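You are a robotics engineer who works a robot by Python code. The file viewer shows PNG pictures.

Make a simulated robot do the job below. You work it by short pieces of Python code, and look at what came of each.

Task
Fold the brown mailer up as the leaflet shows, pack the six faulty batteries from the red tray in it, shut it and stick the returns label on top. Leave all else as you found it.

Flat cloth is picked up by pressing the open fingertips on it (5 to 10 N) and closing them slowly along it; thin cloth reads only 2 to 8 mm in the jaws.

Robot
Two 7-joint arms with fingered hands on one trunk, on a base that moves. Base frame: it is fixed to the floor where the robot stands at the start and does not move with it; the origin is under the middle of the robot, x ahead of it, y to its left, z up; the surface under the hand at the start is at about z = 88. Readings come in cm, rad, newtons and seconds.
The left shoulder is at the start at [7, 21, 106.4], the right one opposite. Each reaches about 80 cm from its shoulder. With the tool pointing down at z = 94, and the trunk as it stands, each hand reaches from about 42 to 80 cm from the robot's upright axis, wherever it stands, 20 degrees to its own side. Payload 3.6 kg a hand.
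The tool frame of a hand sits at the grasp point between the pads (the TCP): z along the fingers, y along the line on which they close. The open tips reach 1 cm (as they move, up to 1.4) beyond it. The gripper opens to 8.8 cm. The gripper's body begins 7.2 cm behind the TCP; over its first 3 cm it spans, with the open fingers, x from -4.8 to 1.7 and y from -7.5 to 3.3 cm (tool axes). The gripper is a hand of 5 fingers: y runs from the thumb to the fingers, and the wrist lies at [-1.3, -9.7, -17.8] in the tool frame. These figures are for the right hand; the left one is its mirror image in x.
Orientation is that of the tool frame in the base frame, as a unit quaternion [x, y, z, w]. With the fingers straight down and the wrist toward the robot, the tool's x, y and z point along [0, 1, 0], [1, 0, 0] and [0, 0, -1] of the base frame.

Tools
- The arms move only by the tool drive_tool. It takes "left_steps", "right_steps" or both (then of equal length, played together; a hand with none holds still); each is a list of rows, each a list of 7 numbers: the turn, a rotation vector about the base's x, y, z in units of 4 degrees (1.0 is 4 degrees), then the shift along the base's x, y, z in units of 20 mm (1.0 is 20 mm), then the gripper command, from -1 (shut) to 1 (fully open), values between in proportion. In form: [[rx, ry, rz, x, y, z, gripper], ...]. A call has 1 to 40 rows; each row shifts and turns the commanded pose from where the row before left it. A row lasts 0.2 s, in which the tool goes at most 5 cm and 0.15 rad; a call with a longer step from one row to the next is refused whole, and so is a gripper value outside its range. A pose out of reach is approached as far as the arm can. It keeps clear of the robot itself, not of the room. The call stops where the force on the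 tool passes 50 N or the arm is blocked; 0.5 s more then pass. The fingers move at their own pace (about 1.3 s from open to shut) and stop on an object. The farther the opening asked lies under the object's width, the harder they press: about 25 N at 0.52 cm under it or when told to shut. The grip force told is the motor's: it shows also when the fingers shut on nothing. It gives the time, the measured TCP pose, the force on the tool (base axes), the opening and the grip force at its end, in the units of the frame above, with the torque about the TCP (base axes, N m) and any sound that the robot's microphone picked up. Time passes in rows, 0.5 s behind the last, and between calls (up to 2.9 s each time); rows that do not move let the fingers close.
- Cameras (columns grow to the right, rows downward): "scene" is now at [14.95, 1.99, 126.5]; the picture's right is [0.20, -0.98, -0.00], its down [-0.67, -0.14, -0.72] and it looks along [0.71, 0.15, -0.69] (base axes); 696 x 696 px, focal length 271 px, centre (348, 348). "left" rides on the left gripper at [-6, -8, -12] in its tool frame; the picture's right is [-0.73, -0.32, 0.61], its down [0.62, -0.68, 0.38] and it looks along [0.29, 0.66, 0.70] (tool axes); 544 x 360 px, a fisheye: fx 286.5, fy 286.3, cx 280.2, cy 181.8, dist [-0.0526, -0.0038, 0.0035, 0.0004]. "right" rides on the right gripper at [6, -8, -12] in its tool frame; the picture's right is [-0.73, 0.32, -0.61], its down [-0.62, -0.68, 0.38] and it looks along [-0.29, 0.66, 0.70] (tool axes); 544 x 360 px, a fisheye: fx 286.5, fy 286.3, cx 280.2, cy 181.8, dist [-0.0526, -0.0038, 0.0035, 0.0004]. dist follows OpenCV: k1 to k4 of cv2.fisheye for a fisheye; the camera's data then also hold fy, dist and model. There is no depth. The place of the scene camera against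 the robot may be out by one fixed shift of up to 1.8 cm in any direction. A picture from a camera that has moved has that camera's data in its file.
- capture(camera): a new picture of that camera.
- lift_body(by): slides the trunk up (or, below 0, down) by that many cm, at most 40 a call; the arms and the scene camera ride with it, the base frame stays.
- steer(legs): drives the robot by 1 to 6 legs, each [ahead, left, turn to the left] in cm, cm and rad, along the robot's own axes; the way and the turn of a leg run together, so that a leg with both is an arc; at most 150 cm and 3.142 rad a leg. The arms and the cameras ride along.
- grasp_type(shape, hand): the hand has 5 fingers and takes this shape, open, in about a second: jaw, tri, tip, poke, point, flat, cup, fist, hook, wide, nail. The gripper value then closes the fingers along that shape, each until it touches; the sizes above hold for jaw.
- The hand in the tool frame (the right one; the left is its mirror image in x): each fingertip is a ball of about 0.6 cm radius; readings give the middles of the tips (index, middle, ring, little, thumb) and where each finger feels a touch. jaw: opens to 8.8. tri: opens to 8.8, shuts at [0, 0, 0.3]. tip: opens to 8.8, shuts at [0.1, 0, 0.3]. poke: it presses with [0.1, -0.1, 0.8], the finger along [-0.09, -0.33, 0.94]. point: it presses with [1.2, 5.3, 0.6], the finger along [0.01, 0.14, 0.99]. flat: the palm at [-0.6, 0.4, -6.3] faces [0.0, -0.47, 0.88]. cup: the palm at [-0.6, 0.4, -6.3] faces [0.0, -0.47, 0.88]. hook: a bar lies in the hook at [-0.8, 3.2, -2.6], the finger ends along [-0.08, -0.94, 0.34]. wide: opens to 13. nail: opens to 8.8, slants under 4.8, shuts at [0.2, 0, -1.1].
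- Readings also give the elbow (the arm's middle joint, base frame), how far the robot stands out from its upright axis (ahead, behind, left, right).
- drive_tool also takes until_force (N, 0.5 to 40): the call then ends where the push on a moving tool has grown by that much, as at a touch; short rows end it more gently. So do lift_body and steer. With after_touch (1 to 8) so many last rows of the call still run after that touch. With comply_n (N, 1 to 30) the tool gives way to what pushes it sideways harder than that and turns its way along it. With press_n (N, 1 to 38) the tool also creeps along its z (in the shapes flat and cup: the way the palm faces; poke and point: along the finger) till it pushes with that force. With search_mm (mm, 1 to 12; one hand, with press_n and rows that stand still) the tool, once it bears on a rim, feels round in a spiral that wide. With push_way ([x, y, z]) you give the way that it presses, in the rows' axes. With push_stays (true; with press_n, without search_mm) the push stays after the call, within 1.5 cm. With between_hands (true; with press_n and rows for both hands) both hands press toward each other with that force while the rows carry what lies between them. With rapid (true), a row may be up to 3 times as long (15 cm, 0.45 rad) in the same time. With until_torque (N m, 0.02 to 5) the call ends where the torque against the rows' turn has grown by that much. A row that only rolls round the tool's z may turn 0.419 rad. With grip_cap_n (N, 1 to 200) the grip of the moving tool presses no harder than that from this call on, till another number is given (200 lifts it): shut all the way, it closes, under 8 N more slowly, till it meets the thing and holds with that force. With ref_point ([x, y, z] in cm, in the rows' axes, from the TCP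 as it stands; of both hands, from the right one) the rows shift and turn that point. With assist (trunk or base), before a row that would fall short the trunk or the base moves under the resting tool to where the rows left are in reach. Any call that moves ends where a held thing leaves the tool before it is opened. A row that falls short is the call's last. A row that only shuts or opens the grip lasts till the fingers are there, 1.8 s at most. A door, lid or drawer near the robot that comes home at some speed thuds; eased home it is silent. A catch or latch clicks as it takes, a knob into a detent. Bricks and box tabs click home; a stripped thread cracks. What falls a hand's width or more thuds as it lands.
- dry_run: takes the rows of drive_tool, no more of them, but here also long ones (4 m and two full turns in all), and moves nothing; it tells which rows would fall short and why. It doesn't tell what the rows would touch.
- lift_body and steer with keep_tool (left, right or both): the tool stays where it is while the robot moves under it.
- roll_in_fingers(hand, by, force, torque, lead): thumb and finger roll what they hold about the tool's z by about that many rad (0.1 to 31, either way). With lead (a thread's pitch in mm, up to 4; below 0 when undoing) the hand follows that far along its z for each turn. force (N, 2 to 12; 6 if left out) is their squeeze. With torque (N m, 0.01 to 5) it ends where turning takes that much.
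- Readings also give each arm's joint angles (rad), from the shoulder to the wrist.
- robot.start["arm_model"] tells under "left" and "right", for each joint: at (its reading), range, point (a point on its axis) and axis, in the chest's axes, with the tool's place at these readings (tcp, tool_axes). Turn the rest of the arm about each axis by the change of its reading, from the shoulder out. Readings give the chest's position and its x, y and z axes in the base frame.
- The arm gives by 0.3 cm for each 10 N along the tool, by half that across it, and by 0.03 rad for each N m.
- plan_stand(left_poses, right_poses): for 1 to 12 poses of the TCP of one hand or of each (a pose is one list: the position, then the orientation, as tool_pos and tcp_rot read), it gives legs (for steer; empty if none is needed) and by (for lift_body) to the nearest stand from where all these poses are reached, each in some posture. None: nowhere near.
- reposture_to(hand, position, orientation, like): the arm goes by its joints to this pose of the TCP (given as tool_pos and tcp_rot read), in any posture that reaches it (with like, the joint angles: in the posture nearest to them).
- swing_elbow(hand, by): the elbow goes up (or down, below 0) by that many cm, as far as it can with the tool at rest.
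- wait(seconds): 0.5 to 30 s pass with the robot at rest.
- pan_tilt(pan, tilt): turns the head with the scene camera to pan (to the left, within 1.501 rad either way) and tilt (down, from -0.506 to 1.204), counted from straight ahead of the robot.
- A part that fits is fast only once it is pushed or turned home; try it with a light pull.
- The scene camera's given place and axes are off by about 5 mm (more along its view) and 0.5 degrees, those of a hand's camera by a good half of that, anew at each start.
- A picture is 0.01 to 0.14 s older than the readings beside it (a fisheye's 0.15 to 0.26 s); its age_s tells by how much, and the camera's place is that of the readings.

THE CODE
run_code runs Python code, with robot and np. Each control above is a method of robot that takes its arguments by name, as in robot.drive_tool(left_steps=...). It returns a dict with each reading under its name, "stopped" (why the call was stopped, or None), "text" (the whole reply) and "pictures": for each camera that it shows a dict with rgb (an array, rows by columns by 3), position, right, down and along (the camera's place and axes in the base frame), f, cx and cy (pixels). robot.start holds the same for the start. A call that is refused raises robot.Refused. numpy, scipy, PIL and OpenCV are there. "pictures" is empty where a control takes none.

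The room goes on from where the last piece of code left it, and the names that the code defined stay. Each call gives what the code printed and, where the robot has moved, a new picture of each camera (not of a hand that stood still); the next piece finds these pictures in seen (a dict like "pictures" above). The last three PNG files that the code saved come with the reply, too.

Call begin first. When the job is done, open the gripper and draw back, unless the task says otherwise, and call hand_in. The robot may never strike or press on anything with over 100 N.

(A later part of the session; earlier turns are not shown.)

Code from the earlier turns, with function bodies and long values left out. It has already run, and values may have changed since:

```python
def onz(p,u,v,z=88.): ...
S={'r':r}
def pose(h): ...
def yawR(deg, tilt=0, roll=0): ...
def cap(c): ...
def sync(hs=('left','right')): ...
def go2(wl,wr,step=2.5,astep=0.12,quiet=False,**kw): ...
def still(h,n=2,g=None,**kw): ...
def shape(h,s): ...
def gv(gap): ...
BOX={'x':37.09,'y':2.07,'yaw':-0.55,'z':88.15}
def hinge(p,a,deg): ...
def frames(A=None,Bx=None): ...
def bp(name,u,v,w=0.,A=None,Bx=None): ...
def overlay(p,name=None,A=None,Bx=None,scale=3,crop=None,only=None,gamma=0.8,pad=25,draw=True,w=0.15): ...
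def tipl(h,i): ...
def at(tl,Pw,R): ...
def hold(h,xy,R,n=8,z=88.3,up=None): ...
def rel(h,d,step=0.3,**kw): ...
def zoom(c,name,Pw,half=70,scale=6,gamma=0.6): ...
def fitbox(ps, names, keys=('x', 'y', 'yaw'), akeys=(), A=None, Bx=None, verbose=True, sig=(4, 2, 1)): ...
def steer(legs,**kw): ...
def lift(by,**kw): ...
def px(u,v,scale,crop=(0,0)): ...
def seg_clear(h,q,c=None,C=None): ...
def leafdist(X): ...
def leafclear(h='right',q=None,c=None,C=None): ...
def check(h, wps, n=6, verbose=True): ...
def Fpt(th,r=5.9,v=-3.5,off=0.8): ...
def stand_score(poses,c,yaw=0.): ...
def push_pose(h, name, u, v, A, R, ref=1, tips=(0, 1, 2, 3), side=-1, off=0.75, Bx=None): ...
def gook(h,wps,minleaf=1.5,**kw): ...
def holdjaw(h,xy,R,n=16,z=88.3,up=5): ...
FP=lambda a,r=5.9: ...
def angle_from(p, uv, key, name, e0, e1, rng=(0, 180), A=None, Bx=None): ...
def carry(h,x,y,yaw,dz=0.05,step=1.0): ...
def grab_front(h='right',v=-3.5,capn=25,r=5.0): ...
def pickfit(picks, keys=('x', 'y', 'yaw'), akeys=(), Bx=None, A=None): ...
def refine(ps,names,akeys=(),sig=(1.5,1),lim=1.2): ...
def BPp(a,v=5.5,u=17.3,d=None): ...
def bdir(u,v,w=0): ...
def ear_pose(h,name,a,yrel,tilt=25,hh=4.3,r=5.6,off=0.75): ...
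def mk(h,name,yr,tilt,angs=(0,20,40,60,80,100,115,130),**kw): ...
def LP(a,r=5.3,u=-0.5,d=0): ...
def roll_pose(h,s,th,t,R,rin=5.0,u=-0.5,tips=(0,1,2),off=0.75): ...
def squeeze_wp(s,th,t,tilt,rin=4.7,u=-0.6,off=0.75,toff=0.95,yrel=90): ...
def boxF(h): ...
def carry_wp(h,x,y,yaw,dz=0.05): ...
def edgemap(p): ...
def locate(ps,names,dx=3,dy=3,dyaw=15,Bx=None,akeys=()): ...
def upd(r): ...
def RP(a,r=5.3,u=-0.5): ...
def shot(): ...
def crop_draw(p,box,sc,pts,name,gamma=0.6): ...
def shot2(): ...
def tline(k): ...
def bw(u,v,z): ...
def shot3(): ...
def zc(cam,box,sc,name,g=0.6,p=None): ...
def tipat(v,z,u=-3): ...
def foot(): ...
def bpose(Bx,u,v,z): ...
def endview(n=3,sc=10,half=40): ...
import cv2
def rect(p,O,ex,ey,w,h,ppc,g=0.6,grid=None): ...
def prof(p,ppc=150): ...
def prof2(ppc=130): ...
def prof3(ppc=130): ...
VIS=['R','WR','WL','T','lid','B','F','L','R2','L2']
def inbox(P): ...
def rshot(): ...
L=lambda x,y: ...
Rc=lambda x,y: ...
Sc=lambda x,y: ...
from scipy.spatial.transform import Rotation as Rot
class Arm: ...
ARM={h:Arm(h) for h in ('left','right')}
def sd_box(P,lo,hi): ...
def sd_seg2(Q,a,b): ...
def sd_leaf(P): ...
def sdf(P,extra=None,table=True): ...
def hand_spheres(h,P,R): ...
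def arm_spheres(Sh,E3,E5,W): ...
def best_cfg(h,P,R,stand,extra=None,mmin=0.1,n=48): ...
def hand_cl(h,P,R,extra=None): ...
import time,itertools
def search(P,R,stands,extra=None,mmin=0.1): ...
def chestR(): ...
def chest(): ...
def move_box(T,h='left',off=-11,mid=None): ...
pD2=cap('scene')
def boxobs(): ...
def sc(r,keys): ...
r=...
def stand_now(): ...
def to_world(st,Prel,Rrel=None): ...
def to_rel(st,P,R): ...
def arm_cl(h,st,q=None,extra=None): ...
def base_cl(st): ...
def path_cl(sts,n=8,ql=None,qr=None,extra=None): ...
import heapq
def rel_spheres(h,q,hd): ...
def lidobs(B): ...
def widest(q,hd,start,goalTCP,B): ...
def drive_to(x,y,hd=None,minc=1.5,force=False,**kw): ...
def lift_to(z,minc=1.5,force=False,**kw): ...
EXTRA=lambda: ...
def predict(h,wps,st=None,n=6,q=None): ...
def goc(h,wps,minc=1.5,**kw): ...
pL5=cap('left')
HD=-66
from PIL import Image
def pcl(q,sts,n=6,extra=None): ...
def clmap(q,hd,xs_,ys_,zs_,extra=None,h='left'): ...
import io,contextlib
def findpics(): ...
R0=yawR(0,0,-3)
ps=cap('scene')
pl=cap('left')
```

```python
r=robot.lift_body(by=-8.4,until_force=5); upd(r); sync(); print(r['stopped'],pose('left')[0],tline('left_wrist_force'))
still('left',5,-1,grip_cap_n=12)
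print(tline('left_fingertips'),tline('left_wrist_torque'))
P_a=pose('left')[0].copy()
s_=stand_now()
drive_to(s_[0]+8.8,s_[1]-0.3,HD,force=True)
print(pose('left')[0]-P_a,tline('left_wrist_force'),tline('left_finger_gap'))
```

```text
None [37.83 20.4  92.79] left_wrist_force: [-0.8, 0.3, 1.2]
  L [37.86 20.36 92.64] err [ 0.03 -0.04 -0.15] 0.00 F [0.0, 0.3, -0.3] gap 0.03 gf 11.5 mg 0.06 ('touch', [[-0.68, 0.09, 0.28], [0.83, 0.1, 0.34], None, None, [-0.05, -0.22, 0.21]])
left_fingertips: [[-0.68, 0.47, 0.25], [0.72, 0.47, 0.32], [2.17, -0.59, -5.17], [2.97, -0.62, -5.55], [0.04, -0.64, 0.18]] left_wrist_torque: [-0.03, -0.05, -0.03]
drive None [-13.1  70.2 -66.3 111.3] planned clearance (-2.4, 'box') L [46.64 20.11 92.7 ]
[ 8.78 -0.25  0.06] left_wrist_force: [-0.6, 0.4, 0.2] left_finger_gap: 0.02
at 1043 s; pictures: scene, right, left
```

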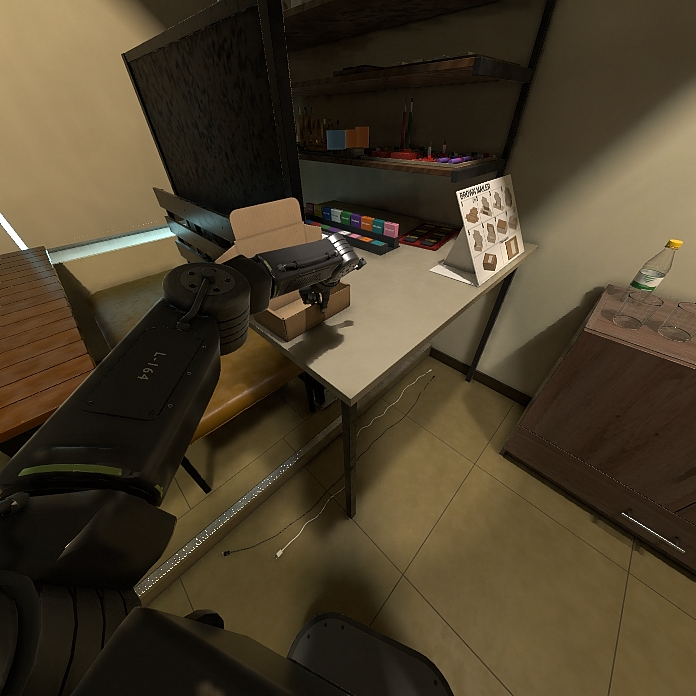

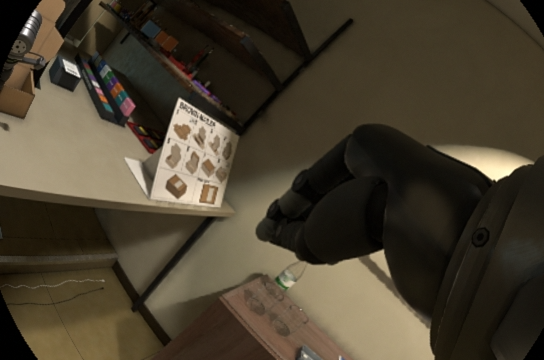

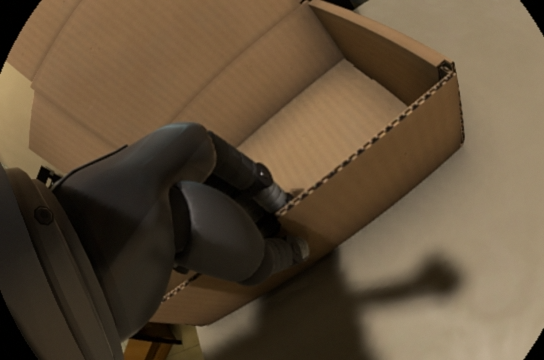

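```python
still('left',4,gv(4.0))
r=robot.lift_body(by=9); upd(r); sync()
BOX.update(x=54.3,y=19.9,yaw=-1)
ps=cap('scene'); pl=cap('left')
locate([ps,pl],VIS,dx=2,dy=2,dyaw=10); print(BOX)
overlay(pl,'/tmp/z1.png',scale=1.5)
BC={'n1':(56.75,-53.8),'n2':(58.1,-63.6),'n3':(59.4,-73.35),'f1':(65.8,-52.6),'f2':(67.1,-62.4),'f3':(68.35,-72.2)}
for yw_ in (7.8,0,-8,-18):
    for ro_ in (0,-15,-25):
        print(yw_,ro_,[hand_cl('left',np.array([*BC[k],89.3]),yawR(yw_,2,ro_)) for k in ('n1','n3','f1','f3')])
```

```text
L [46.63 20.1  92.73] err [-0.01 -0.01  0.03] 0.00 F [-0.8, -0.1, 1.0] gap 3.99 gf 0.1 mg 0.06 ('touch', [None, None, [2.2, -0.21, -2.73], None, None])
grid (np.float32(0.6157469), {'x': 53.8, 'y': 20.4, 'yaw': 1.0})
fit {'x': 53.87, 'y': 20.4, 'yaw': 1.15} {} 1.601
{'x': 53.87, 'y': 20.4, 'yaw': 1.15, 'z': 88.15}
/tmp/z1.png crop (0, 0, 544, 360) scale 1.5
7.8 0 [(np.float64(3.049368397074346), 'brk'), (np.float64(1.7636129097036362), 'wall'), (np.float64(4.049368397074346), 'shelf'), (np.float64(2.9136129097036276), 'wall')]
7.8 -15 [(np.float64(3.991779006747933), 'brk'), (np.float64(4.136030455316465), 'brk'), (np.float64(2.643704130932933), 'rack2'), (np.float64(4.991779006747933), 'shelf')]
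7.8 -25 [(np.float64(3.6959205383767664), 'leaf'), (np.float64(5.344140358770771), 'brk'), (np.float64(1.4251559694621947), 'rack2'), (np.float64(6.265142915359803), 'shelf')]
0 0 [(np.float64(3.049368397074346), 'brk'), (np.float64(2.850000000000006), 'wall'), (np.float64(4.049368397074346), 'shelf'), (np.float64(3.9999999999999973), 'wall')]
0 -15 [(np.float64(3.991779006747933), 'brk'), (np.float64(4.2856553285411305), 'brk'), (np.float64(2.5771514823751374), 'rack2'), (np.float64(4.991779006747933), 'shelf')]
0 -25 [(np.float64(4.7210562705938575), 'leaf'), (np.float64(5.533401870180372), 'brk'), (np.float64(1.3102099005798502), 'rack2'), (np.float64(6.265142915359789), 'shelf')]
-8 0 [(np.float64(3.0493683970743604), 'brk'), (np.float64(3.448475774181807), 'brk'), (np.float64(4.04936839707436), 'shelf'), (np.float64(4.04936839707436), 'shelf')]
-8 -15 [(np.float64(4.010698199335197), 'brk'), (np.float64(4.55553647666768), 'brk'), (np.float64(1.857793562413681), 'rack2'), (np.float64(4.991779006747933), 'shelf')]
-8 -25 [(np.float64(5.315954909478865), 'brk'), (np.float64(5.90235527095858), 'brk'), (np.float64(0.3642927813843242), 'rack2'), (np.float64(6.265142915359789), 'shelf')]
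-18 0 [(np.float64(3.067547523464871), 'brk'), (np.float64(3.6589054352399177), 'brk'), (np.float64(3.6573753002985026), 'rack2'), (np.float64(4.04936839707436), 'shelf')]
-18 -15 [(np.float64(4.207742611271081), 'brk'), (np.float64(4.991779006747933), 'shelf'), (np.float64(0.9502605058744997), 'rack2'), (np.float64(4.991779006747933), 'shelf')]
-18 -25 [(np.float64(5.6674222605826134), 'brk'), (np.float64(6.265142915359789), 'shelf'), (np.float64(-0.6811394522215006), 'rack2'), (np.float64(6.265142915359789), 'shelf')]
at 1047 s; pictures: scene, right, left, z1.png
```

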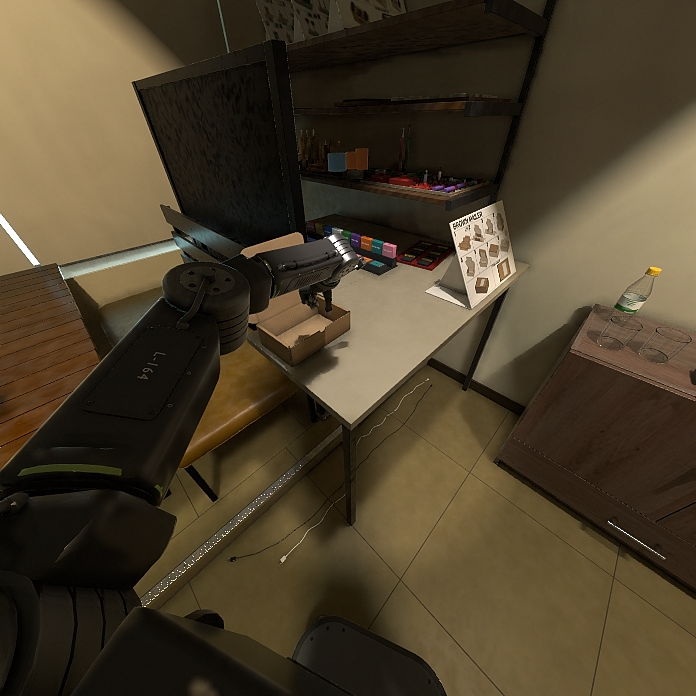

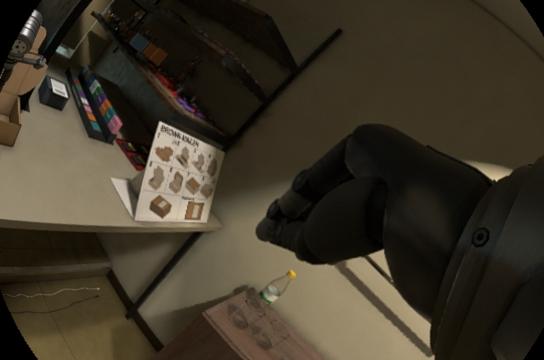

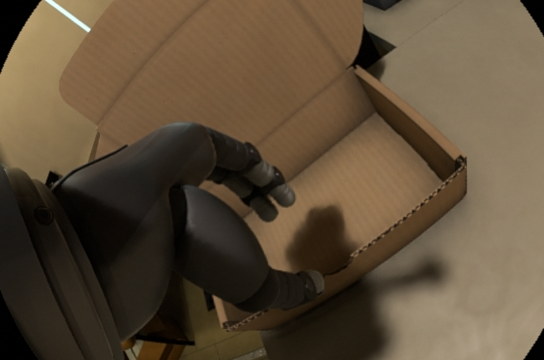

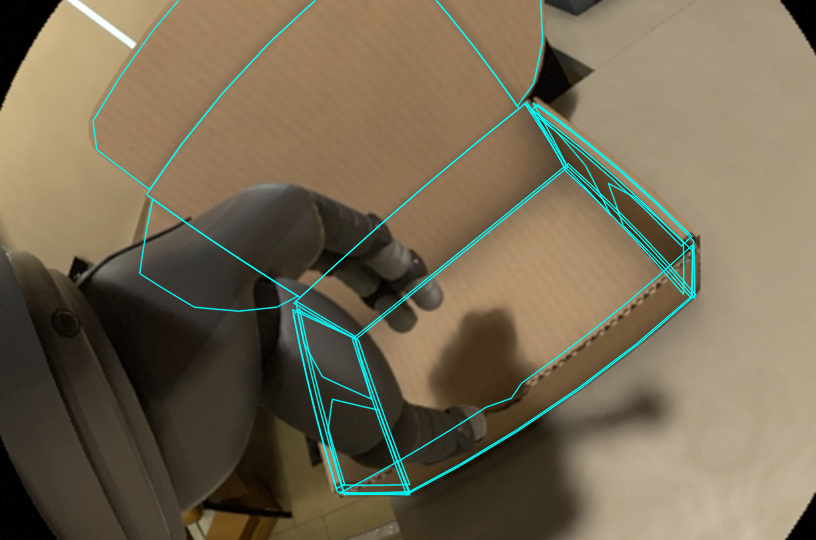

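```python
ims_=[]
for n_ in ('pR4','pS4','pR2','pL5','pS3'):
    try:
        p_=globals()[n_]; 
        im_=rect(p_,np.array([63,-63,89.2]),np.array([0,-1,0.]),np.array([-1,0,0.]),44,32,10,0.5,5)
        ims_.append(im_); print(n_,np.round(p_['position']),im_.shape)
    except Exception as e: print(n_,e)
while len(ims_)<6: ims_.append(ims_[0]*0)
Image.fromarray(np.vstack([np.hstack(ims_[:3]),np.hstack(ims_[3:6])])).save('/tmp/z1.png')
```

```text
pR4 [-13. -20. 138.] (320, 440, 3)
pS4 [ -9.   8. 152.] (320, 440, 3)
pR2 [ 18. -36. 134.] (320, 440, 3)
pL5 [ 45. -35. 108.] (320, 440, 3)
pS3 [ -3.  -0. 150.] (320, 440, 3)
at 1047 s; pictures: z1.png
```

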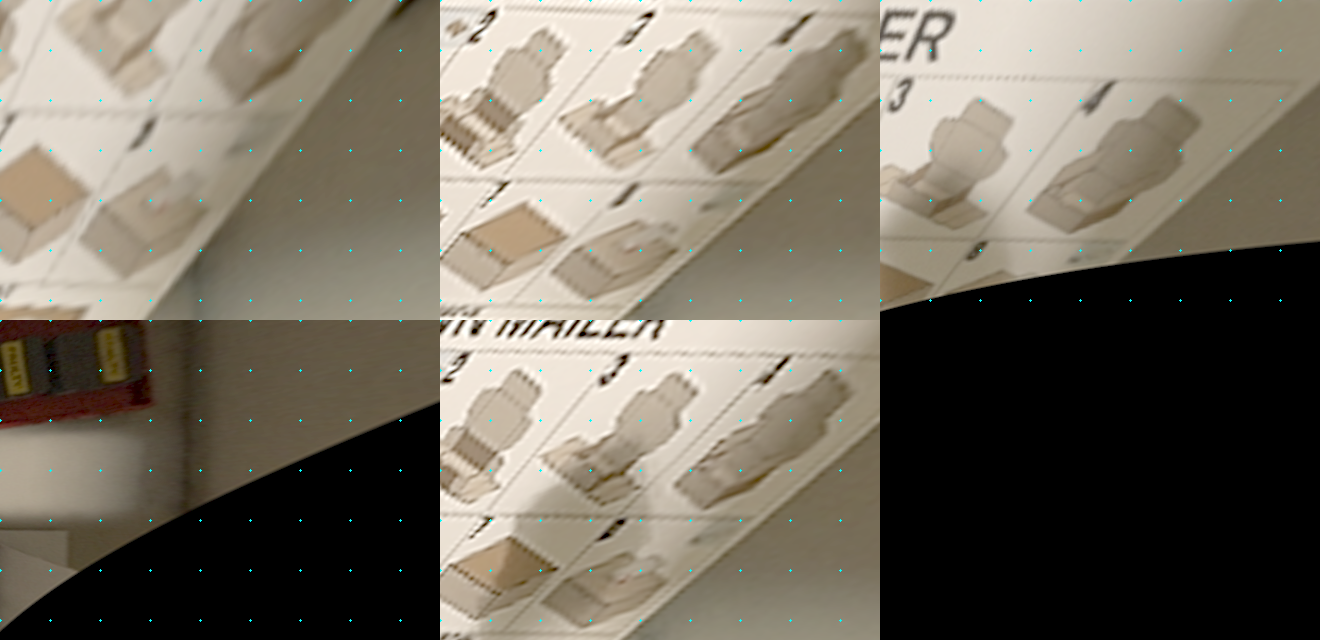

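```python
im_=rect(pL5,np.array([80,-40,89.2]),np.array([0,-1,0.]),np.array([-1,0,0.]),45,35,22,0.5,5)
Image.fromarray(im_).save('/tmp/z1.png')
Image.fromarray((255*(pL5['rgb']/255.)**0.6).astype(np.uint8)).resize((1088,720)).save('/tmp/z2.png')
```

```text
at 1047 s; pictures: z1.png, z2.png
```

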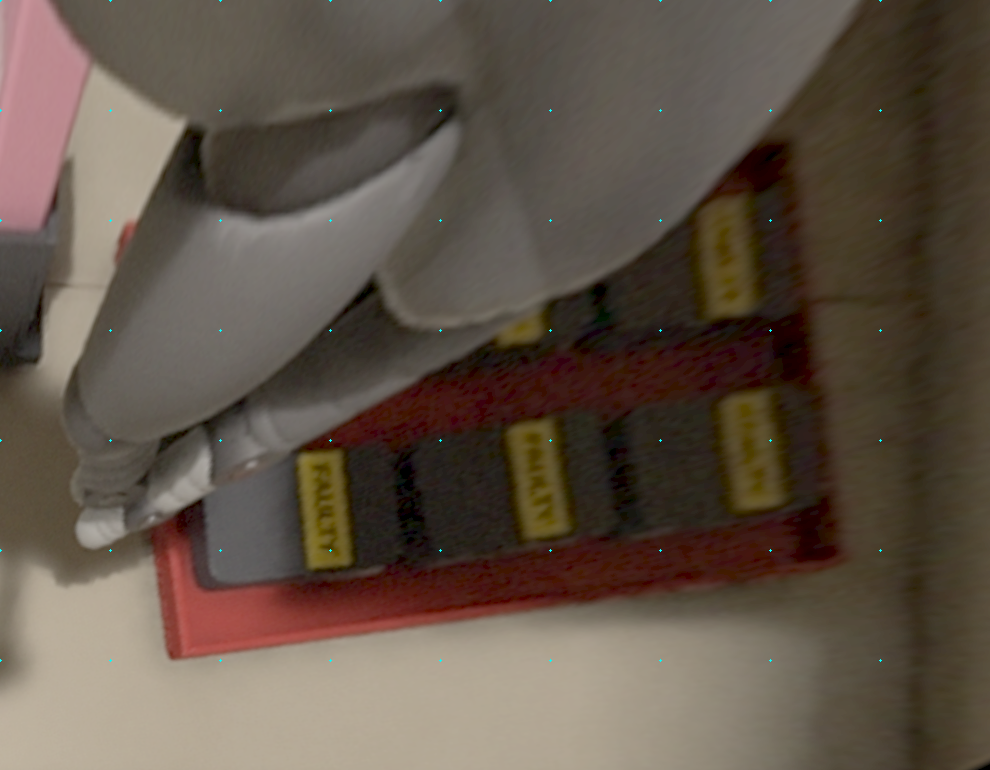

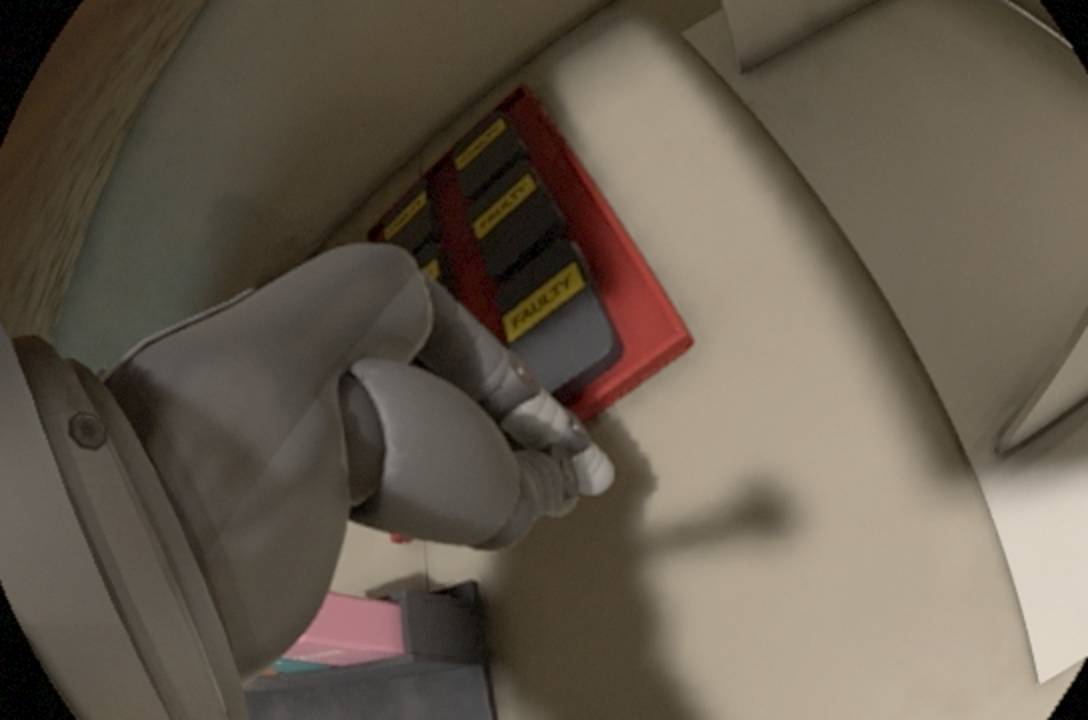

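```python
t0=time.time()
print(base_cl((-3,-3,-66,108)))
stands=[(bx,by,hd,cz) for bx in (-3,0,3) for by in (-3,-7,-11) for hd in (-80,-66,-50) for cz in (102,105,108)]
stands=[s_ for s_ in stands if min(np.atleast_1d(base_cl(s_)))>1.5]
print(len(stands))
def bestst(P_,R_,stands,mmin=0.08):
    best=None
    for s_ in stands:
        b_=best_cfg('left',P_,R_,s_,EXTRA(),mmin,n=36)
        if b_ is not None and (best is None or b_['cl']>best[0]['cl']): best=(b_,s_)
    return best
for k in ('n1',):
  for yw_,ti_,ro_ in [(7.8,2,-15),(7.8,2,-25),(7.8,10,-15),(0,2,-15),(-18,2,-15)]:
    P_=np.array([*BC[k],89.3]); R_=yawR(yw_,ti_,ro_)
    b_=bestst(P_,R_,stands)
    print(k,yw_,ti_,ro_,hand_cl('left',P_,R_),None if b_ is None else (round(b_[0]['cl'],1),b_[0]['who'],round(b_[0]['mg'],2),b_[1],np.round(b_[0]['q'],2)),round(time.time()-t0))
```

```text
(12.7, 8.5)
72
n1 7.8 2 -15 (np.float64(3.991779006747933), 'brk') (np.float64(3.3), 'brk', np.float64(0.08), (0, -7, -50, 105), array([ 1.71,  0.16, -1.89,  0.86,  1.15, -1.33,  1.89])) 0
n1 7.8 2 -25 (np.float64(3.6959205383767664), 'leaf') (np.float64(4.6), 'brk', np.float64(0.08), (0, -3, -66, 102), array([ 1.82,  0.64, -1.93,  1.26,  1.03, -1.33,  2.16])) 0
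n1 7.8 10 -15 (np.float64(1.85785675961582), 'leaf') (np.float64(2.4), 'leaf', np.float64(0.08), (0, -11, -50, 105), array([ 1.86,  0.26, -2.12,  1.21,  1.13, -1.33,  2.13])) 0
n1 0 2 -15 (np.float64(3.991779006747933), 'brk') (np.float64(3.7), 'brk', np.float64(0.1), (-3, -3, -66, 102), array([ 1.78,  0.59, -1.87,  1.03,  1.11, -1.31,  1.76])) 0
n1 -18 2 -15 (np.float64(4.207742611271081), 'brk') (np.float64(5.5), 'brk', np.float64(0.12), (-3, -3, -66, 105), array([ 1.38,  0.69, -1.19,  1.13,  0.76, -1.3 ,  1.34])) 1
at 1047 s; pictures: none, as the robot has not moved
```

```python
t0=time.time()
stands=[(bx,by,hd,cz) for bx in (-6,-3,0,2,4,6) for by in (1,-3,-6,-9,-12,-15) for hd in (-90,-78,-66,-54,-42) for cz in (99,102,105,108)]
stands=[s_ for s_ in stands if min(np.atleast_1d(base_cl(s_)))>1.5]
print(len(stands))
for k in BC:
  for yw_,ti_,ro_ in [(5,0,-10),(5,0,-17),(5,0,-25)]:
    P_=np.array([*BC[k],89.3]); R_=yawR(yw_,ti_,ro_)
    b_=bestst(P_,R_,stands,0.06)
    hc=hand_cl('left',P_,R_)
    print(k,yw_,ti_,ro_,round(hc[0],1),hc[1],None if b_ is None else (float(round(b_[0]['cl'],1)),b_[0]['who'],float(round(b_[0]['mg'],2)),b_[1],np.round(b_[0]['q'],2),base_cl(b_[1])),round(time.time()-t0))
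```

```text
516
n1 5 0 -10 3.2 brk (2.6, 'brk', 0.06, (-6, 1, -90, 105), array([ 1.88,  1.1 , -2.05,  1.04,  1.13, -1.35,  1.73]), (9.0, 15.5)) 1
n1 5 0 -17 3.9 brk (3.9, 'brk', 0.07, (0, -9, -42, 105), array([ 1.58,  0.05, -1.57,  0.79,  0.92, -1.34,  1.74]), (7.9, 4.2)) 1
n1 5 0 -25 4.7 leaf (5.1, 'brk', 0.06, (0, -6, -54, 105), array([ 1.55,  0.43, -1.55,  1.15,  0.82, -1.35,  1.98]), (9.3, 4.4)) 2
n2 5 0 -10 3.3 brk (0.2, 'leaf', 0.07, (2, -12, -66, 99), array([ 1.96,  0.37, -2.23,  0.89,  1.51, -1.34,  1.77]), (4.3, 3.5)) 2
n2 5 0 -17 3.9 brk (3.0, 'leaf', 0.06, (2, -3, -78, 102), array([ 1.7 ,  0.55, -1.76,  0.7 ,  1.07, -1.35,  1.76]), (6.6, 5.2)) 3
n2 5 0 -25 5.0 brk (5.3, 'brk', 0.07, (0, -15, -54, 102), array([ 1.6 ,  0.39, -1.53,  1.04,  0.86, -1.35,  1.89]), (3.2, 4.4)) 3
n3 5 0 -10 3.6 brk (-2.8, 'leaf', 0.07, (6, -12, -90, 99), array([-1.06,  2.42,  0.67,  0.9 ,  1.53, -1.35,  1.81]), (8.6, 3.5)) 3
n3 5 0 -17 4.2 brk (-0.5, 'leaf', 0.09, (6, -9, -90, 99), array([ 1.96,  0.74, -2.22,  0.83,  1.35, -1.32,  1.85]), (9.7, 3.5)) 3
n3 5 0 -25 5.2 brk (1.9, 'leaf', 0.09, (6, -6, -90, 99), array([ 1.75,  0.77, -1.76,  0.78,  1.  , -1.33,  1.88]), (7.3, 3.5)) 4
f1 5 0 -10 3.2 rack2 (5.0, 'shelf', 0.07, (2, -6, -54, 105), array([ 1.48,  0.09, -0.88,  0.36,  0.34, -1.35,  1.3 ]), (10.2, 2.4)) 4
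f1 5 0 -17 2.3 rack2 (5.9, 'shelf', 0.14, (0, -6, -54, 108), array([ 1.33,  0.16, -0.69,  0.53,  0.19, -1.27,  1.35]), (9.3, 4.4)) 5
f1 5 0 -25 1.4 rack2 (6.6, 'shelf', 0.26, (-6, -3, -90, 102), array([ 1.8 ,  1.4 , -1.76,  1.14,  0.97, -1.16,  1.65]), (10.1, 15.5)) 5
f2 5 0 -10 4.2 shelf (3.5, 'table', 0.07, (6, -3, -90, 99), array([ 1.95,  0.84, -2.18,  0.7 ,  1.34, -1.35,  1.58]), (4.5, 3.5)) 6
f2 5 0 -17 4.9 shelf (5.4, 'shelf', 0.07, (4, -6, -78, 102), array([ 1.62,  0.72, -1.52,  0.75,  0.9 , -1.35,  1.62]), (6.0, 3.2)) 6
f2 5 0 -25 5.9 shelf (6.3, 'shelf', 0.19, (2, -6, -78, 102), array([ 1.6 ,  0.82, -1.51,  0.85,  0.88, -1.23,  1.72]), (7.6, 5.2)) 6
f3 5 0 -10 4.2 shelf (-2.1, 'leaf', 0.09, (6, -12, -90, 99), array([ 1.85,  0.76, -2.09,  0.48,  1.34, -1.32,  1.45]), (8.6, 3.5)) 6
f3 5 0 -17 4.9 shelf (-0.2, 'leaf', 0.11, (6, -12, -90, 99), array([ 1.89,  0.93, -1.98,  0.78,  1.17, -1.3 ,  1.65]), (8.6, 3.5)) 6
f3 5 0 -25 5.9 shelf (2.1, 'leaf', 0.14, (6, -9, -90, 99), array([ 1.64,  0.91, -1.46,  0.73,  0.85, -1.28,  1.66]), (9.7, 3.5)) 6
at 1047 s; pictures: none, as the robot has not moved
```

```python
def sph_cl(A_,r_,G_,extra=None,skip=('table',)):
    D=sdf(np.asarray(G_,float)[...,None,:]+A_,extra)
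    nm=[k for k in D if k not in skip]
    M=np.stack([(D[k]-r_).min(-1) for k in nm],-1)
    return M.min(-1),np.array(nm)[M.argmin(-1)]
def joint_opt(keys_,R_,hds,bxs,bys,czs,mmin=0.07,top=6,off=(0,0),zt=89.3,lift_=2.0):
    res_=[]; P0_=np.array([BC[keys_[0]][0]+off[0],BC[keys_[0]][1]+off[1],zt])
    sh_=np.array([[BC[k][0]-BC[keys_[0]][0],BC[k][1]-BC[keys_[0]][1],0] for k in keys_])
    for hd in hds:
      for bx in bxs:
        for by in bys:
          bc_=min(min(base_cl((bx+s_[0],by+s_[1],hd,105))) for s_ in sh_)
          if bc_<2: continue
          for cz in czs:
            Pr_,Rr_=to_rel((bx,by,hd,cz),P0_,R_)
            o_=ARM['left'].ikall(Pr_,Rr_,n=48)
            if o_ is None: continue
            for i in np.where((o_['mg']>mmin)&(o_['Q'][:,5]<0)&(o_['Q'][:,0]>0)&(o_['Q'][:,2]<0))[0]:
                A_,r_,_=rel_spheres('left',o_['Q'][i],hd)
                G_=np.vstack([sh_,sh_+[0,0,lift_]])+[bx,by,cz]
                c_,w_=sph_cl(A_,r_,G_,EXTRA())
                ta=(A_[:11,2]+cz-r_[:11]-88).min()
                res_.append((min(c_.min(),ta),str(w_[c_.argmin()]),(bx,by,hd,cz),o_['Q'][i],o_['mg'][i],bc_,ta))
    res_.sort(key=lambda t:-t[0])
    for t in res_[:top]: print(round(t[0],1),t[1],t[2],np.round(t[3],2),round(t[4],2),'base',t[5],'tab',round(t[6],1))
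    return res_
t0=time.time()
for yw_,ro_ in [(5,-15),(5,-20),(0,-15),(0,-20)]:
    print('yaw',yw_,'roll',ro_)
    res_=joint_opt(['n1','n2','f1','f2'],yawR(yw_,0,ro_),(-90,-80,-70,-60),(-9,-7,-5,-3),(9,6,3,0,-3,-6),(99,101,103,105),top=3)
print(time.time()-t0)
```

```text
yaw 5 roll -15
-0.2 leaf (-5, 0, -80, 103) [ 1.82  0.88 -1.94  1.04  1.12 -1.33  1.8 ] 0.08 base 2.2 tab 7.5
-0.3 leaf (-5, 0, -80, 99) [ 1.99  0.84 -2.14  1.01  1.27 -1.32  1.77] 0.09 base 2.2 tab 3.5
-0.3 brk (-5, -3, -80, 99) [ 2.1   0.93 -2.24  1.2   1.26 -1.33  1.83] 0.09 base 2.2 tab 3.5
yaw 5 roll -20
1.8 brk (-5, 0, -80, 103) [ 1.74  0.96 -1.77  1.14  0.99 -1.33  1.87] 0.08 base 2.2 tab 7.5
1.8 brk (-5, 0, -80, 99) [ 1.94  0.92 -2.    1.12  1.13 -1.32  1.85] 0.1 base 2.2 tab 3.5
1.5 brk (-5, -3, -80, 99) [ 2.04  1.02 -2.1   1.29  1.13 -1.33  1.9 ] 0.08 base 2.2 tab 3.5
yaw 0 roll -15
1.3 leaf (-5, 0, -80, 103) [ 1.73  0.94 -1.75  1.08  1.02 -1.34  1.7 ] 0.07 base 2.2 tab 7.5
1.2 leaf (-5, 0, -80, 99) [ 1.92  0.9  -1.98  1.05  1.17 -1.33  1.68] 0.09 base 2.2 tab 3.5
1.2 brk (-5, -3, -80, 99) [ 2.02  1.   -2.07  1.23  1.17 -1.34  1.74] 0.07 base 2.2 tab 3.5
yaw 0 roll -20
1.8 rack2 (-5, 0, -80, 103) [ 1.74  0.99 -1.78  1.17  1.   -1.28  1.79] 0.14 base 2.2 tab 7.5
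1.8 rack2 (-5, -3, -80, 103) [ 1.81  1.1  -1.84  1.33  1.   -1.3   1.84] 0.12 base 2.2 tab 7.5
1.8 rack2 (-5, -3, -80, 105) [ 1.57  1.11 -1.56  1.34  0.89 -1.34  1.81] 0.08 base 2.2 tab 9.5
1.824425220489502
at 1047 s; pictures: none, as the robot has not moved
```

```python
def widest2(q,hd,goal,exit_y=-12,extra=None,cap_=3.5):
    A_,r_,Pt=rel_spheres('left',q,hd)
    gx,gy,cz=goal
    xs_=gx+np.arange(-26,8.1,1.0); ys_=gy+np.arange(-3,66.1,1.5)
    Gd=np.stack(np.meshgrid(xs_,ys_,[cz],indexing='ij'),-1)[:,:,0]
    M,_=sph_cl(A_,r_,Gd,extra)
    Bc=np.array([[min(base_cl((x,y,hd,cz))) for y in ys_] for x in xs_])
    M=np.minimum(M,Bc+1.0)
    s_=(26,2); 
    # dijkstra with cost that punishes small clearance
    cost=1+30*np.maximum(0,cap_+1-M)**3
    dist={s_:0};par={};pq=[(0,s_)];end=None
    while pq:
        d_,u_=heapq.heappop(pq)
        if d_>dist[u_]: continue
        if ys_[u_[1]]+Pt[1]>=exit_y: end=u_;break
        for dx_,dy_ in ((1,0),(-1,0),(0,1),(0,-1),(1,1),(-1,1),(-1,-1),(1,-1)):
            v_=(u_[0]+dx_,u_[1]+dy_)
            if 0<=v_[0]<len(xs_) and 0<=v_[1]<len(ys_):
                nd=d_+cost[v_]*np.hypot(dx_,1.5*dy_)
                if nd<dist.get(v_,1e18): dist[v_]=nd;par[v_]=u_;heapq.heappush(pq,(nd,v_))
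    pa_=[end]
    while pa_[-1]!=s_: pa_.append(par[pa_[-1]])
    pts_=np.array([[xs_[i],ys_[j]] for i,j in pa_]); cl_=np.array([M[i,j] for i,j in pa_])
    # shortcut
    def segc(a,b):
        T_=np.linspace(0,1,max(2,int(np.linalg.norm(b-a))+1))[:,None]; Q_=a*(1-T_)+b*T_
        c_,w_=sph_cl(A_,r_,np.c_[Q_,np.full(len(Q_),cz)],extra); return c_.min(),w_[c_.argmin()]
    out=[0];i=0
    while i<len(pts_)-1:
        j=len(pts_)-1
        while j>i+1 and segc(pts_[i],pts_[j])[0]<min(cl_[i:j+1].min(),cap_+1)-0.15: j-=1
        out.append(j);i=j
    W_=pts_[out]
    return cl_.min(),W_,[(round(float(c[0]),1),str(c[1])) for c in (segc(a,b) for a,b in zip(W_[:-1],W_[1:]))]
def plan_bat(k,R_,hds=(-90,-80,-70,-60,-50),bxs=(-8,-6,-4,-2,0,2,4,6),bys=(6,3,0,-3,-6,-9,-12),czs=(99,101,103,105,107),ntry=8,off=(0,0),mmin=0.09):
    with contextlib.redirect_stdout(io.StringIO()): res_=joint_opt([k],R_,hds,bxs,bys,czs,mmin=mmin,off=off)
    outs=[];seen_=set()
    for t in res_:
        if t[2] in seen_: continue
        seen_.add(t[2])
        bx,by,hd,cz=t[2]
        w_=widest2(t[3],hd,(bx,by,cz+2),extra=EXTRA())
        outs.append((min(w_[0],t[0]),t,w_))
        if len(outs)>=ntry: break
    outs.sort(key=lambda o:-o[0])
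    for o_ in outs[:2]: print(k,round(o_[0],1),o_[1][2],np.round(o_[1][3],2),'mg',round(o_[1][4],2),'base',o_[1][5],o_[2][1].tolist(),o_[2][2])
    return outs
t0=time.time()
PL_={}
for k in ('n1','f1','n2','f2'):
    PL_[k]=plan_bat(k,yawR(4,0,-17),ntry=12); print(round(time.time()-t0))
```

```text
n1 1.9 (-2, 0, -60, 107) [ 1.43  0.17 -1.06  0.51  0.47 -1.32  1.54] mg 0.1 base 6.9 [[-7.0, 42.0], [-2.0, 0.0]] [(1.8, 'leaf')]
n1 1.9 (-4, 6, -80, 107) [ 1.42  0.62 -1.16  0.63  0.62 -1.32  1.58] mg 0.09 base 7.5 [[-6.0, 48.0], [-4.0, 6.0]] [(1.9, 'brk')]
4
f1 1.9 (-2, -6, -90, 107) [ 1.45  1.48 -1.48  1.36  0.9  -1.29  1.73] mg 0.13 base 9.0 [[-13.0, 36.0], [-11.0, -1.5], [-5.0, -6.0], [-2.0, -6.0]] [(1.9, 'brk'), (1.7, 'rack2'), (2.3, 'rack2')]
f1 1.9 (0, -3, -90, 107) [ 1.57  1.39 -1.61  1.32  0.91 -1.31  1.77] mg 0.11 base 5.4 [[-11.0, 39.0], [-9.0, 1.5], [-3.0, -3.0], [0.0, -3.0]] [(1.9, 'brk'), (1.7, 'rack2'), (2.3, 'rack2')]
9
n2 1.4 (0, -12, -60, 101) [ 1.74  0.34 -1.8   0.81  1.14 -1.32  1.75] mg 0.09 base 3.4 [[-7.0, 40.5], [0.0, -12.0]] [(1.4, 'brk')]
n2 1.3 (4, 0, -80, 107) [ 1.53  0.47 -1.51  0.53  0.85 -1.31  1.72] mg 0.1 base 3.5 [[-6.0, 52.5], [4.0, 0.0]] [(1.3, 'leaf')]
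13
f2 1.8 (0, -9, -80, 105) [ 1.45  0.89 -1.26  0.85  0.76 -1.32  1.55] mg 0.09 base 7.5 [[-12.0, 42.0], [-10.0, 6.0], [0.0, -9.0]] [(1.9, 'brk'), (1.8, 'rack2')]
f2 1.8 (2, -3, -90, 105) [ 1.42  0.96 -1.17  0.73  0.71 -1.31  1.52] mg 0.1 base 4.6 [[-10.0, 48.0], [-8.0, 12.0], [2.0, -3.0]] [(1.9, 'brk'), (1.8, 'rack2')]
16
at 1047 s; pictures: none, as the robot has not moved
```

```python
def set_q(q,h='left'):
    f_=ARM[h].fk(np.array(q)); st_=stand_now()
    P_,R_=to_world(st_,f_['P'],f_['R'] if isinstance(f_['R'],Rot) else Rot.from_matrix(f_['R']))
    print('target',np.round(P_,1),'cl',arm_cl(h,st_,np.array(q),EXTRA()))
    r=robot.reposture_to(hand=h,position=[float(a) for a in P_],orientation=[float(a) for a in R_.as_quat()],like=[float(a) for a in q]); upd(r); sync()
    print(r['stopped'],tline(h+'_joint angles'),np.round(pose(h)[0],2),stand_now())
PLN=PL_['n1'][1]; print(PLN[1][2],PLN[1][3])
lift_to(126)
drive_to(-16,68,-80)
set_q(PLN[1][3])
```

```text
(-4, 6, -80, 107) [ 1.42  0.62 -1.16  0.63  0.62 -1.32  1.58]
lift None [-13.1  70.2 -66.3 126.2] (7.2, 'box') L [ 46.6   19.99 107.4 ]
drive None [-15.8  68.6 -79.2 126.3] planned clearance (9.0, 'lid') L [ 30.19   5.32 107.32]
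target [ 45.7   9.6 108.6] cl (9.2, 'lid')
None left_joint angles: [1.504, 0.698, -1.407, 0.724, 0.805, -1.321, 1.658] [ 45.85   9.47 108.59] (-15.8, 68.57, np.float64(-79.24006306659285), 125.76)
at 1052 s; pictures: scene, right, left
```

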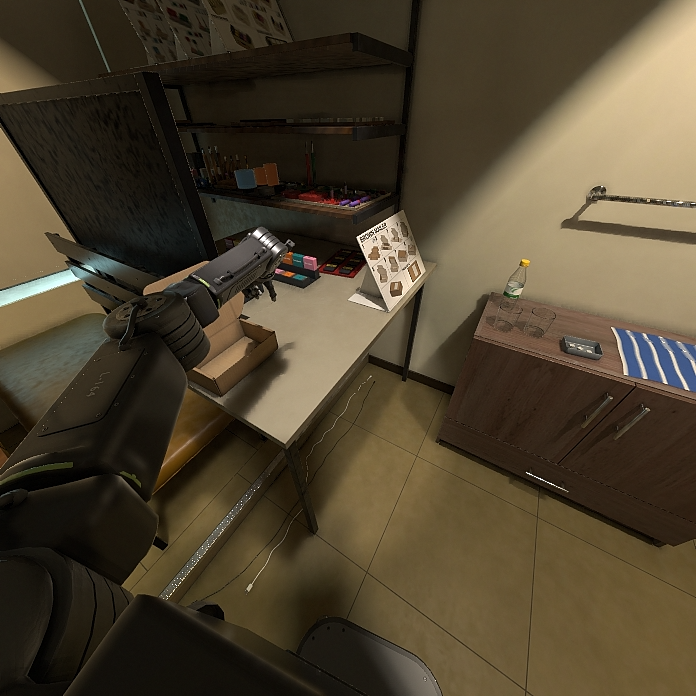

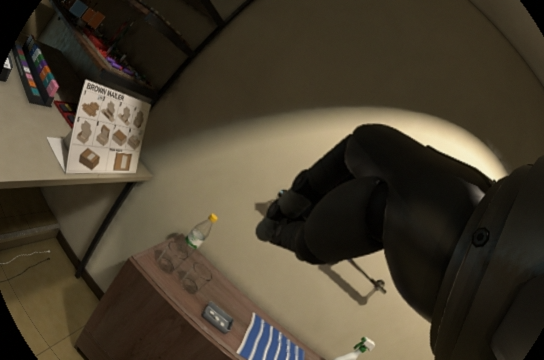

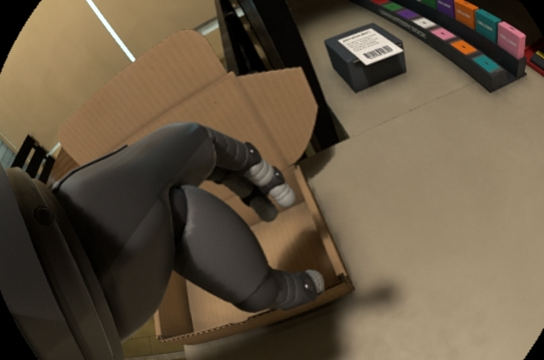

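```python
def qnow(): return np.array(S['r']['left_joint angles'])
def goal_for(P_,hd=None):
    st_=stand_now(); hd=st_[2] if hd is None else hd
    Pr_,Rr_=to_rel(st_,*pose('left')); Pw_,Rw_=to_world((0,0,hd,0),Pr_,Rr_)
    g_=np.array(P_)-Pw_; return (g_[0],g_[1],hd,g_[2])
still('left',4,gv(8.2))
g_=goal_for([*BC['n1'],91.3],-80); print(np.round(g_,1))
w_=widest2(qnow(),-80,(g_[0],g_[1],g_[3]),extra=EXTRA()); print(w_)
drive_to(w_[1][0][0]-2,w_[1][0][1],-80)
lift_to(g_[3]+0.5)
print(path_cl([None,g_],extra=EXTRA()))
```

```text
L [ 45.87   9.57 108.61] err [0.02 0.1  0.02] 0.00 F [0.2, -0.2, -0.5] gap 8.0 gf 0.0 mg 0.09 
[ -4.1   6.  -80.  108.4]
(np.float64(1.5283198512764926), array([[-6.13, 48.01],
       [-4.13,  6.01]]), [(1.5, 'brk')])
drive None [ -8.3  47.6 -80.2 125.7] planned clearance (5.7, 'wing') L [ 52.7  -12.03 108.54]
lift None [ -8.3  47.6 -80.2 109. ] (7.2, 'box') L [ 52.77 -12.    91.92]
  -> [ -4.13   6.01 -80.   108.45] L (1.5, 'brk') R (24.2, 'bottle') base 5.3 11.6
None
at 1059 s; pictures: scene, right, left
```

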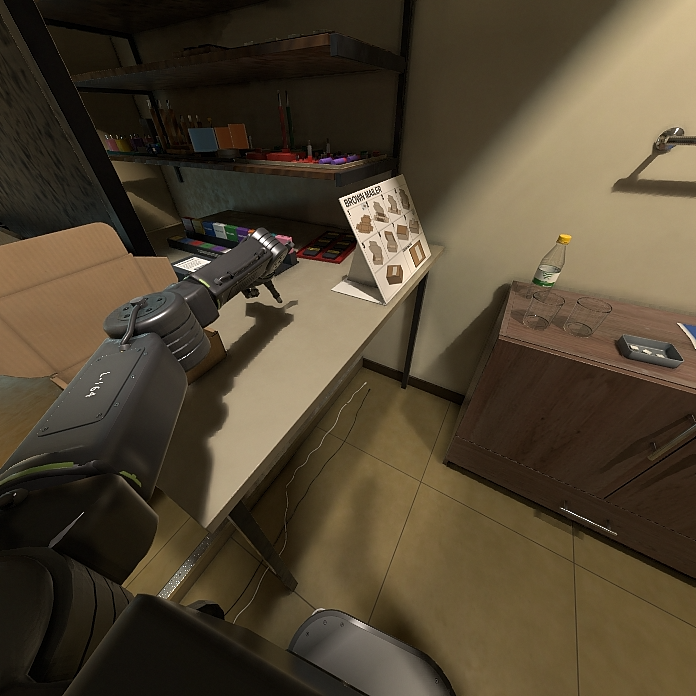

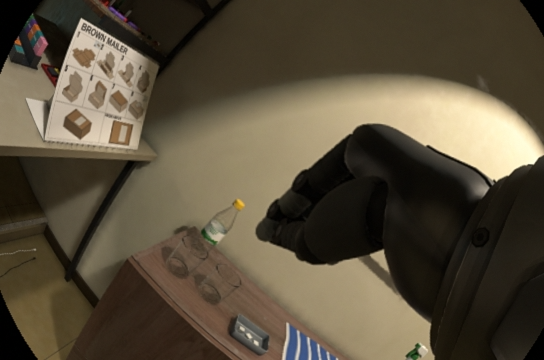

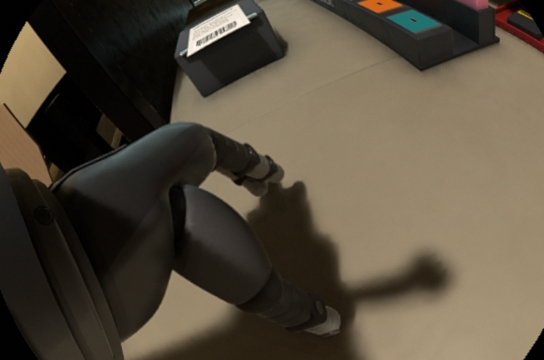

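```python
pLab1=cap('left'); pLabS=cap('scene')
def tcp_to(x,y,hd=None,minc=1.0,**kw):
    g_=goal_for([x,y,pose('left')[0][2]],hd); drive_to(g_[0],g_[1],g_[2],minc=minc,**kw)
def tcp_z(z,minc=0.5,**kw):
    lift_to(stand_now()[3]+z-pose('left')[0][2],minc=minc,**kw)
tcp_z(91.0)
tcp_to(55.3,-36,-80)
ps=cap('scene'); zc('scene',(230,130,470,370),4,'/tmp/z1.png',p=ps)
```

```text
lift None [ -8.3  47.6 -80.2 108. ] (6.5, 'box') L [ 52.72 -11.9   90.99]
drive None [ -5.9  23.1 -80.2 108. ] planned clearance (3.6, 'leaf') L [ 55.11 -36.39  90.84]
at 1062 s; pictures: scene, right, left, z1.png
```

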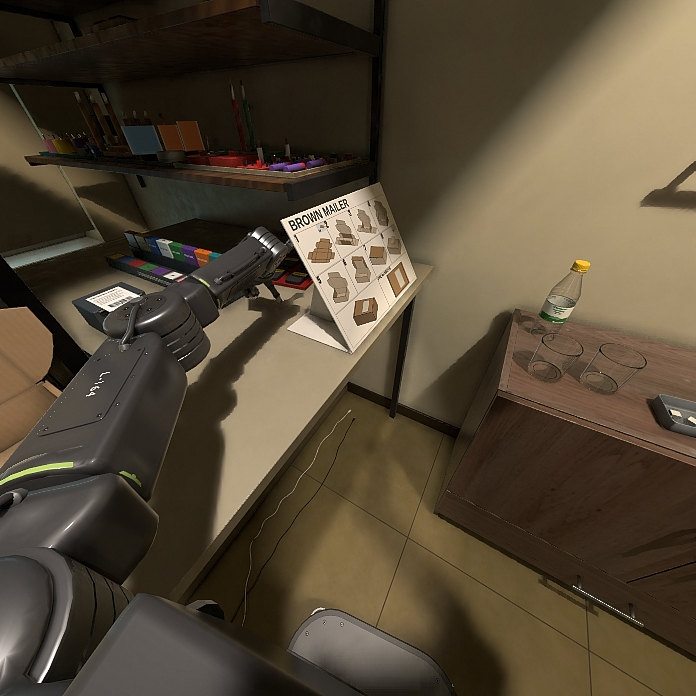

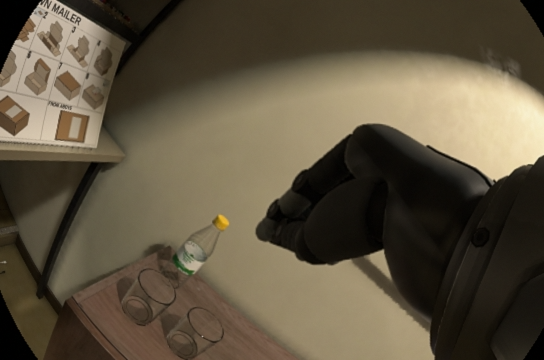

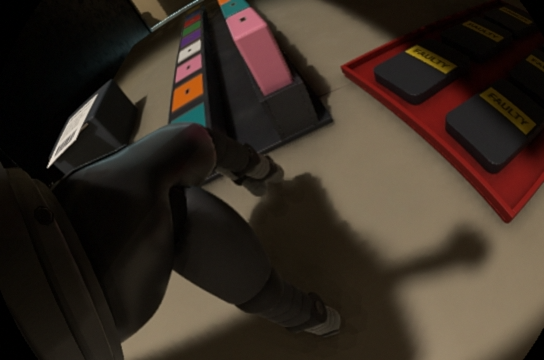

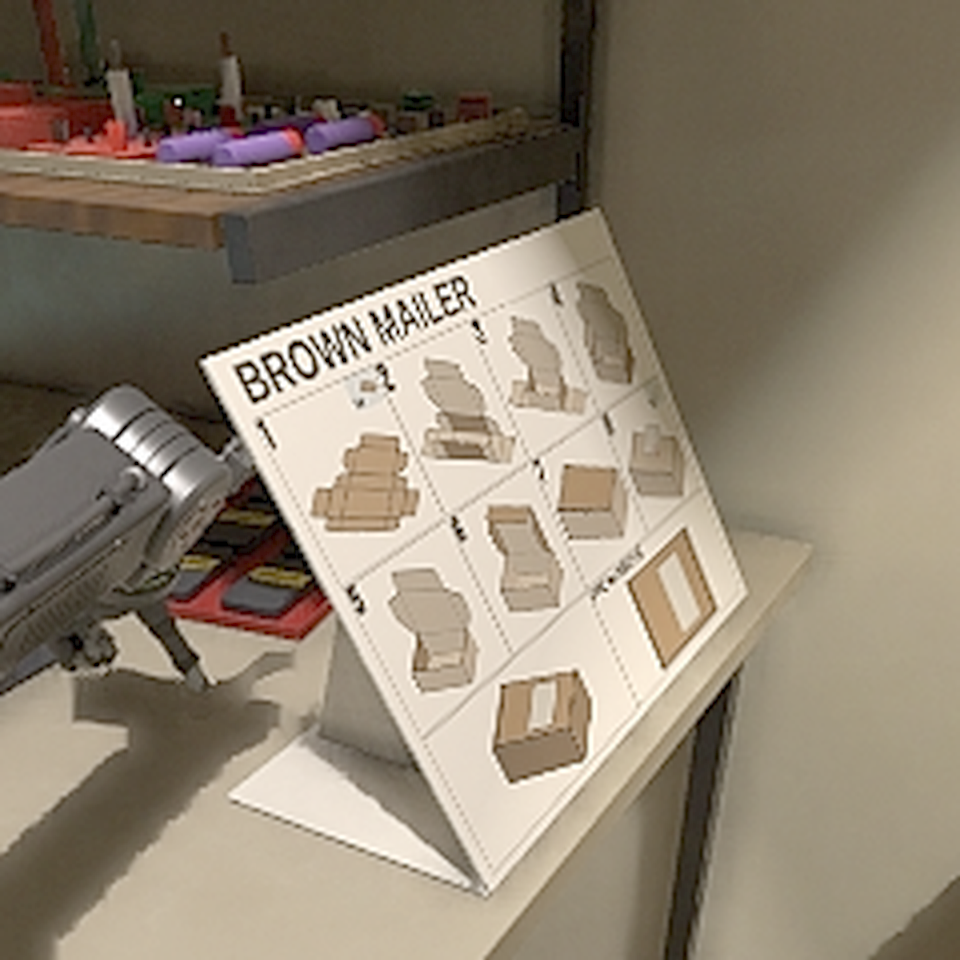

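```python
pT1=cap('left')
tcp_to(56.3,-46,-80)
pT2=cap('left')
def trayview(ps_,z=89.3,x1=74,y1=-44,w=24,h=25,ppc=24,name='/tmp/z1.png',g=0.5,draw=True):
    ims_=[]
    for p_ in ps_:
        im_=rect(p_,np.array([x1,y1,z]),np.array([0,-1,0.]),np.array([-1,0,0.]),w,h,ppc,g,2).copy()
        if draw:
            for k,c_ in BC.items():
                a_=np.radians(BY.get(k,7.8)); e1=np.array([np.cos(a_),np.sin(a_)]); e2=np.array([-np.sin(a_),np.cos(a_)])
                cs=[np.array(c_)+s1*BW/2*e1+s2*BL/2*e2 for s1,s2 in ((1,1),(1,-1),(-1,-1),(-1,1))]
                cv2.polylines(im_,[np.int32([[(y1-c[1])*ppc,(x1-c[0])*ppc] for c in cs])],True,(0,255,0),1)
        ims_.append(im_)
    Image.fromarray(np.hstack(ims_)).save(name)
BY={}; BW=5.8; BL=8.8
trayview([pT1,pT2])
zc('left',(272,0,544,240),4,'/tmp/z2.png',p=pT2)
```

```text
drive None [ -4.9  13.3 -80.2 108. ] planned clearance (2.1, 'brk') L [ 56.04 -46.05  91.01]
at 1064 s; pictures: scene, right, left, z1.png, z2.png
```

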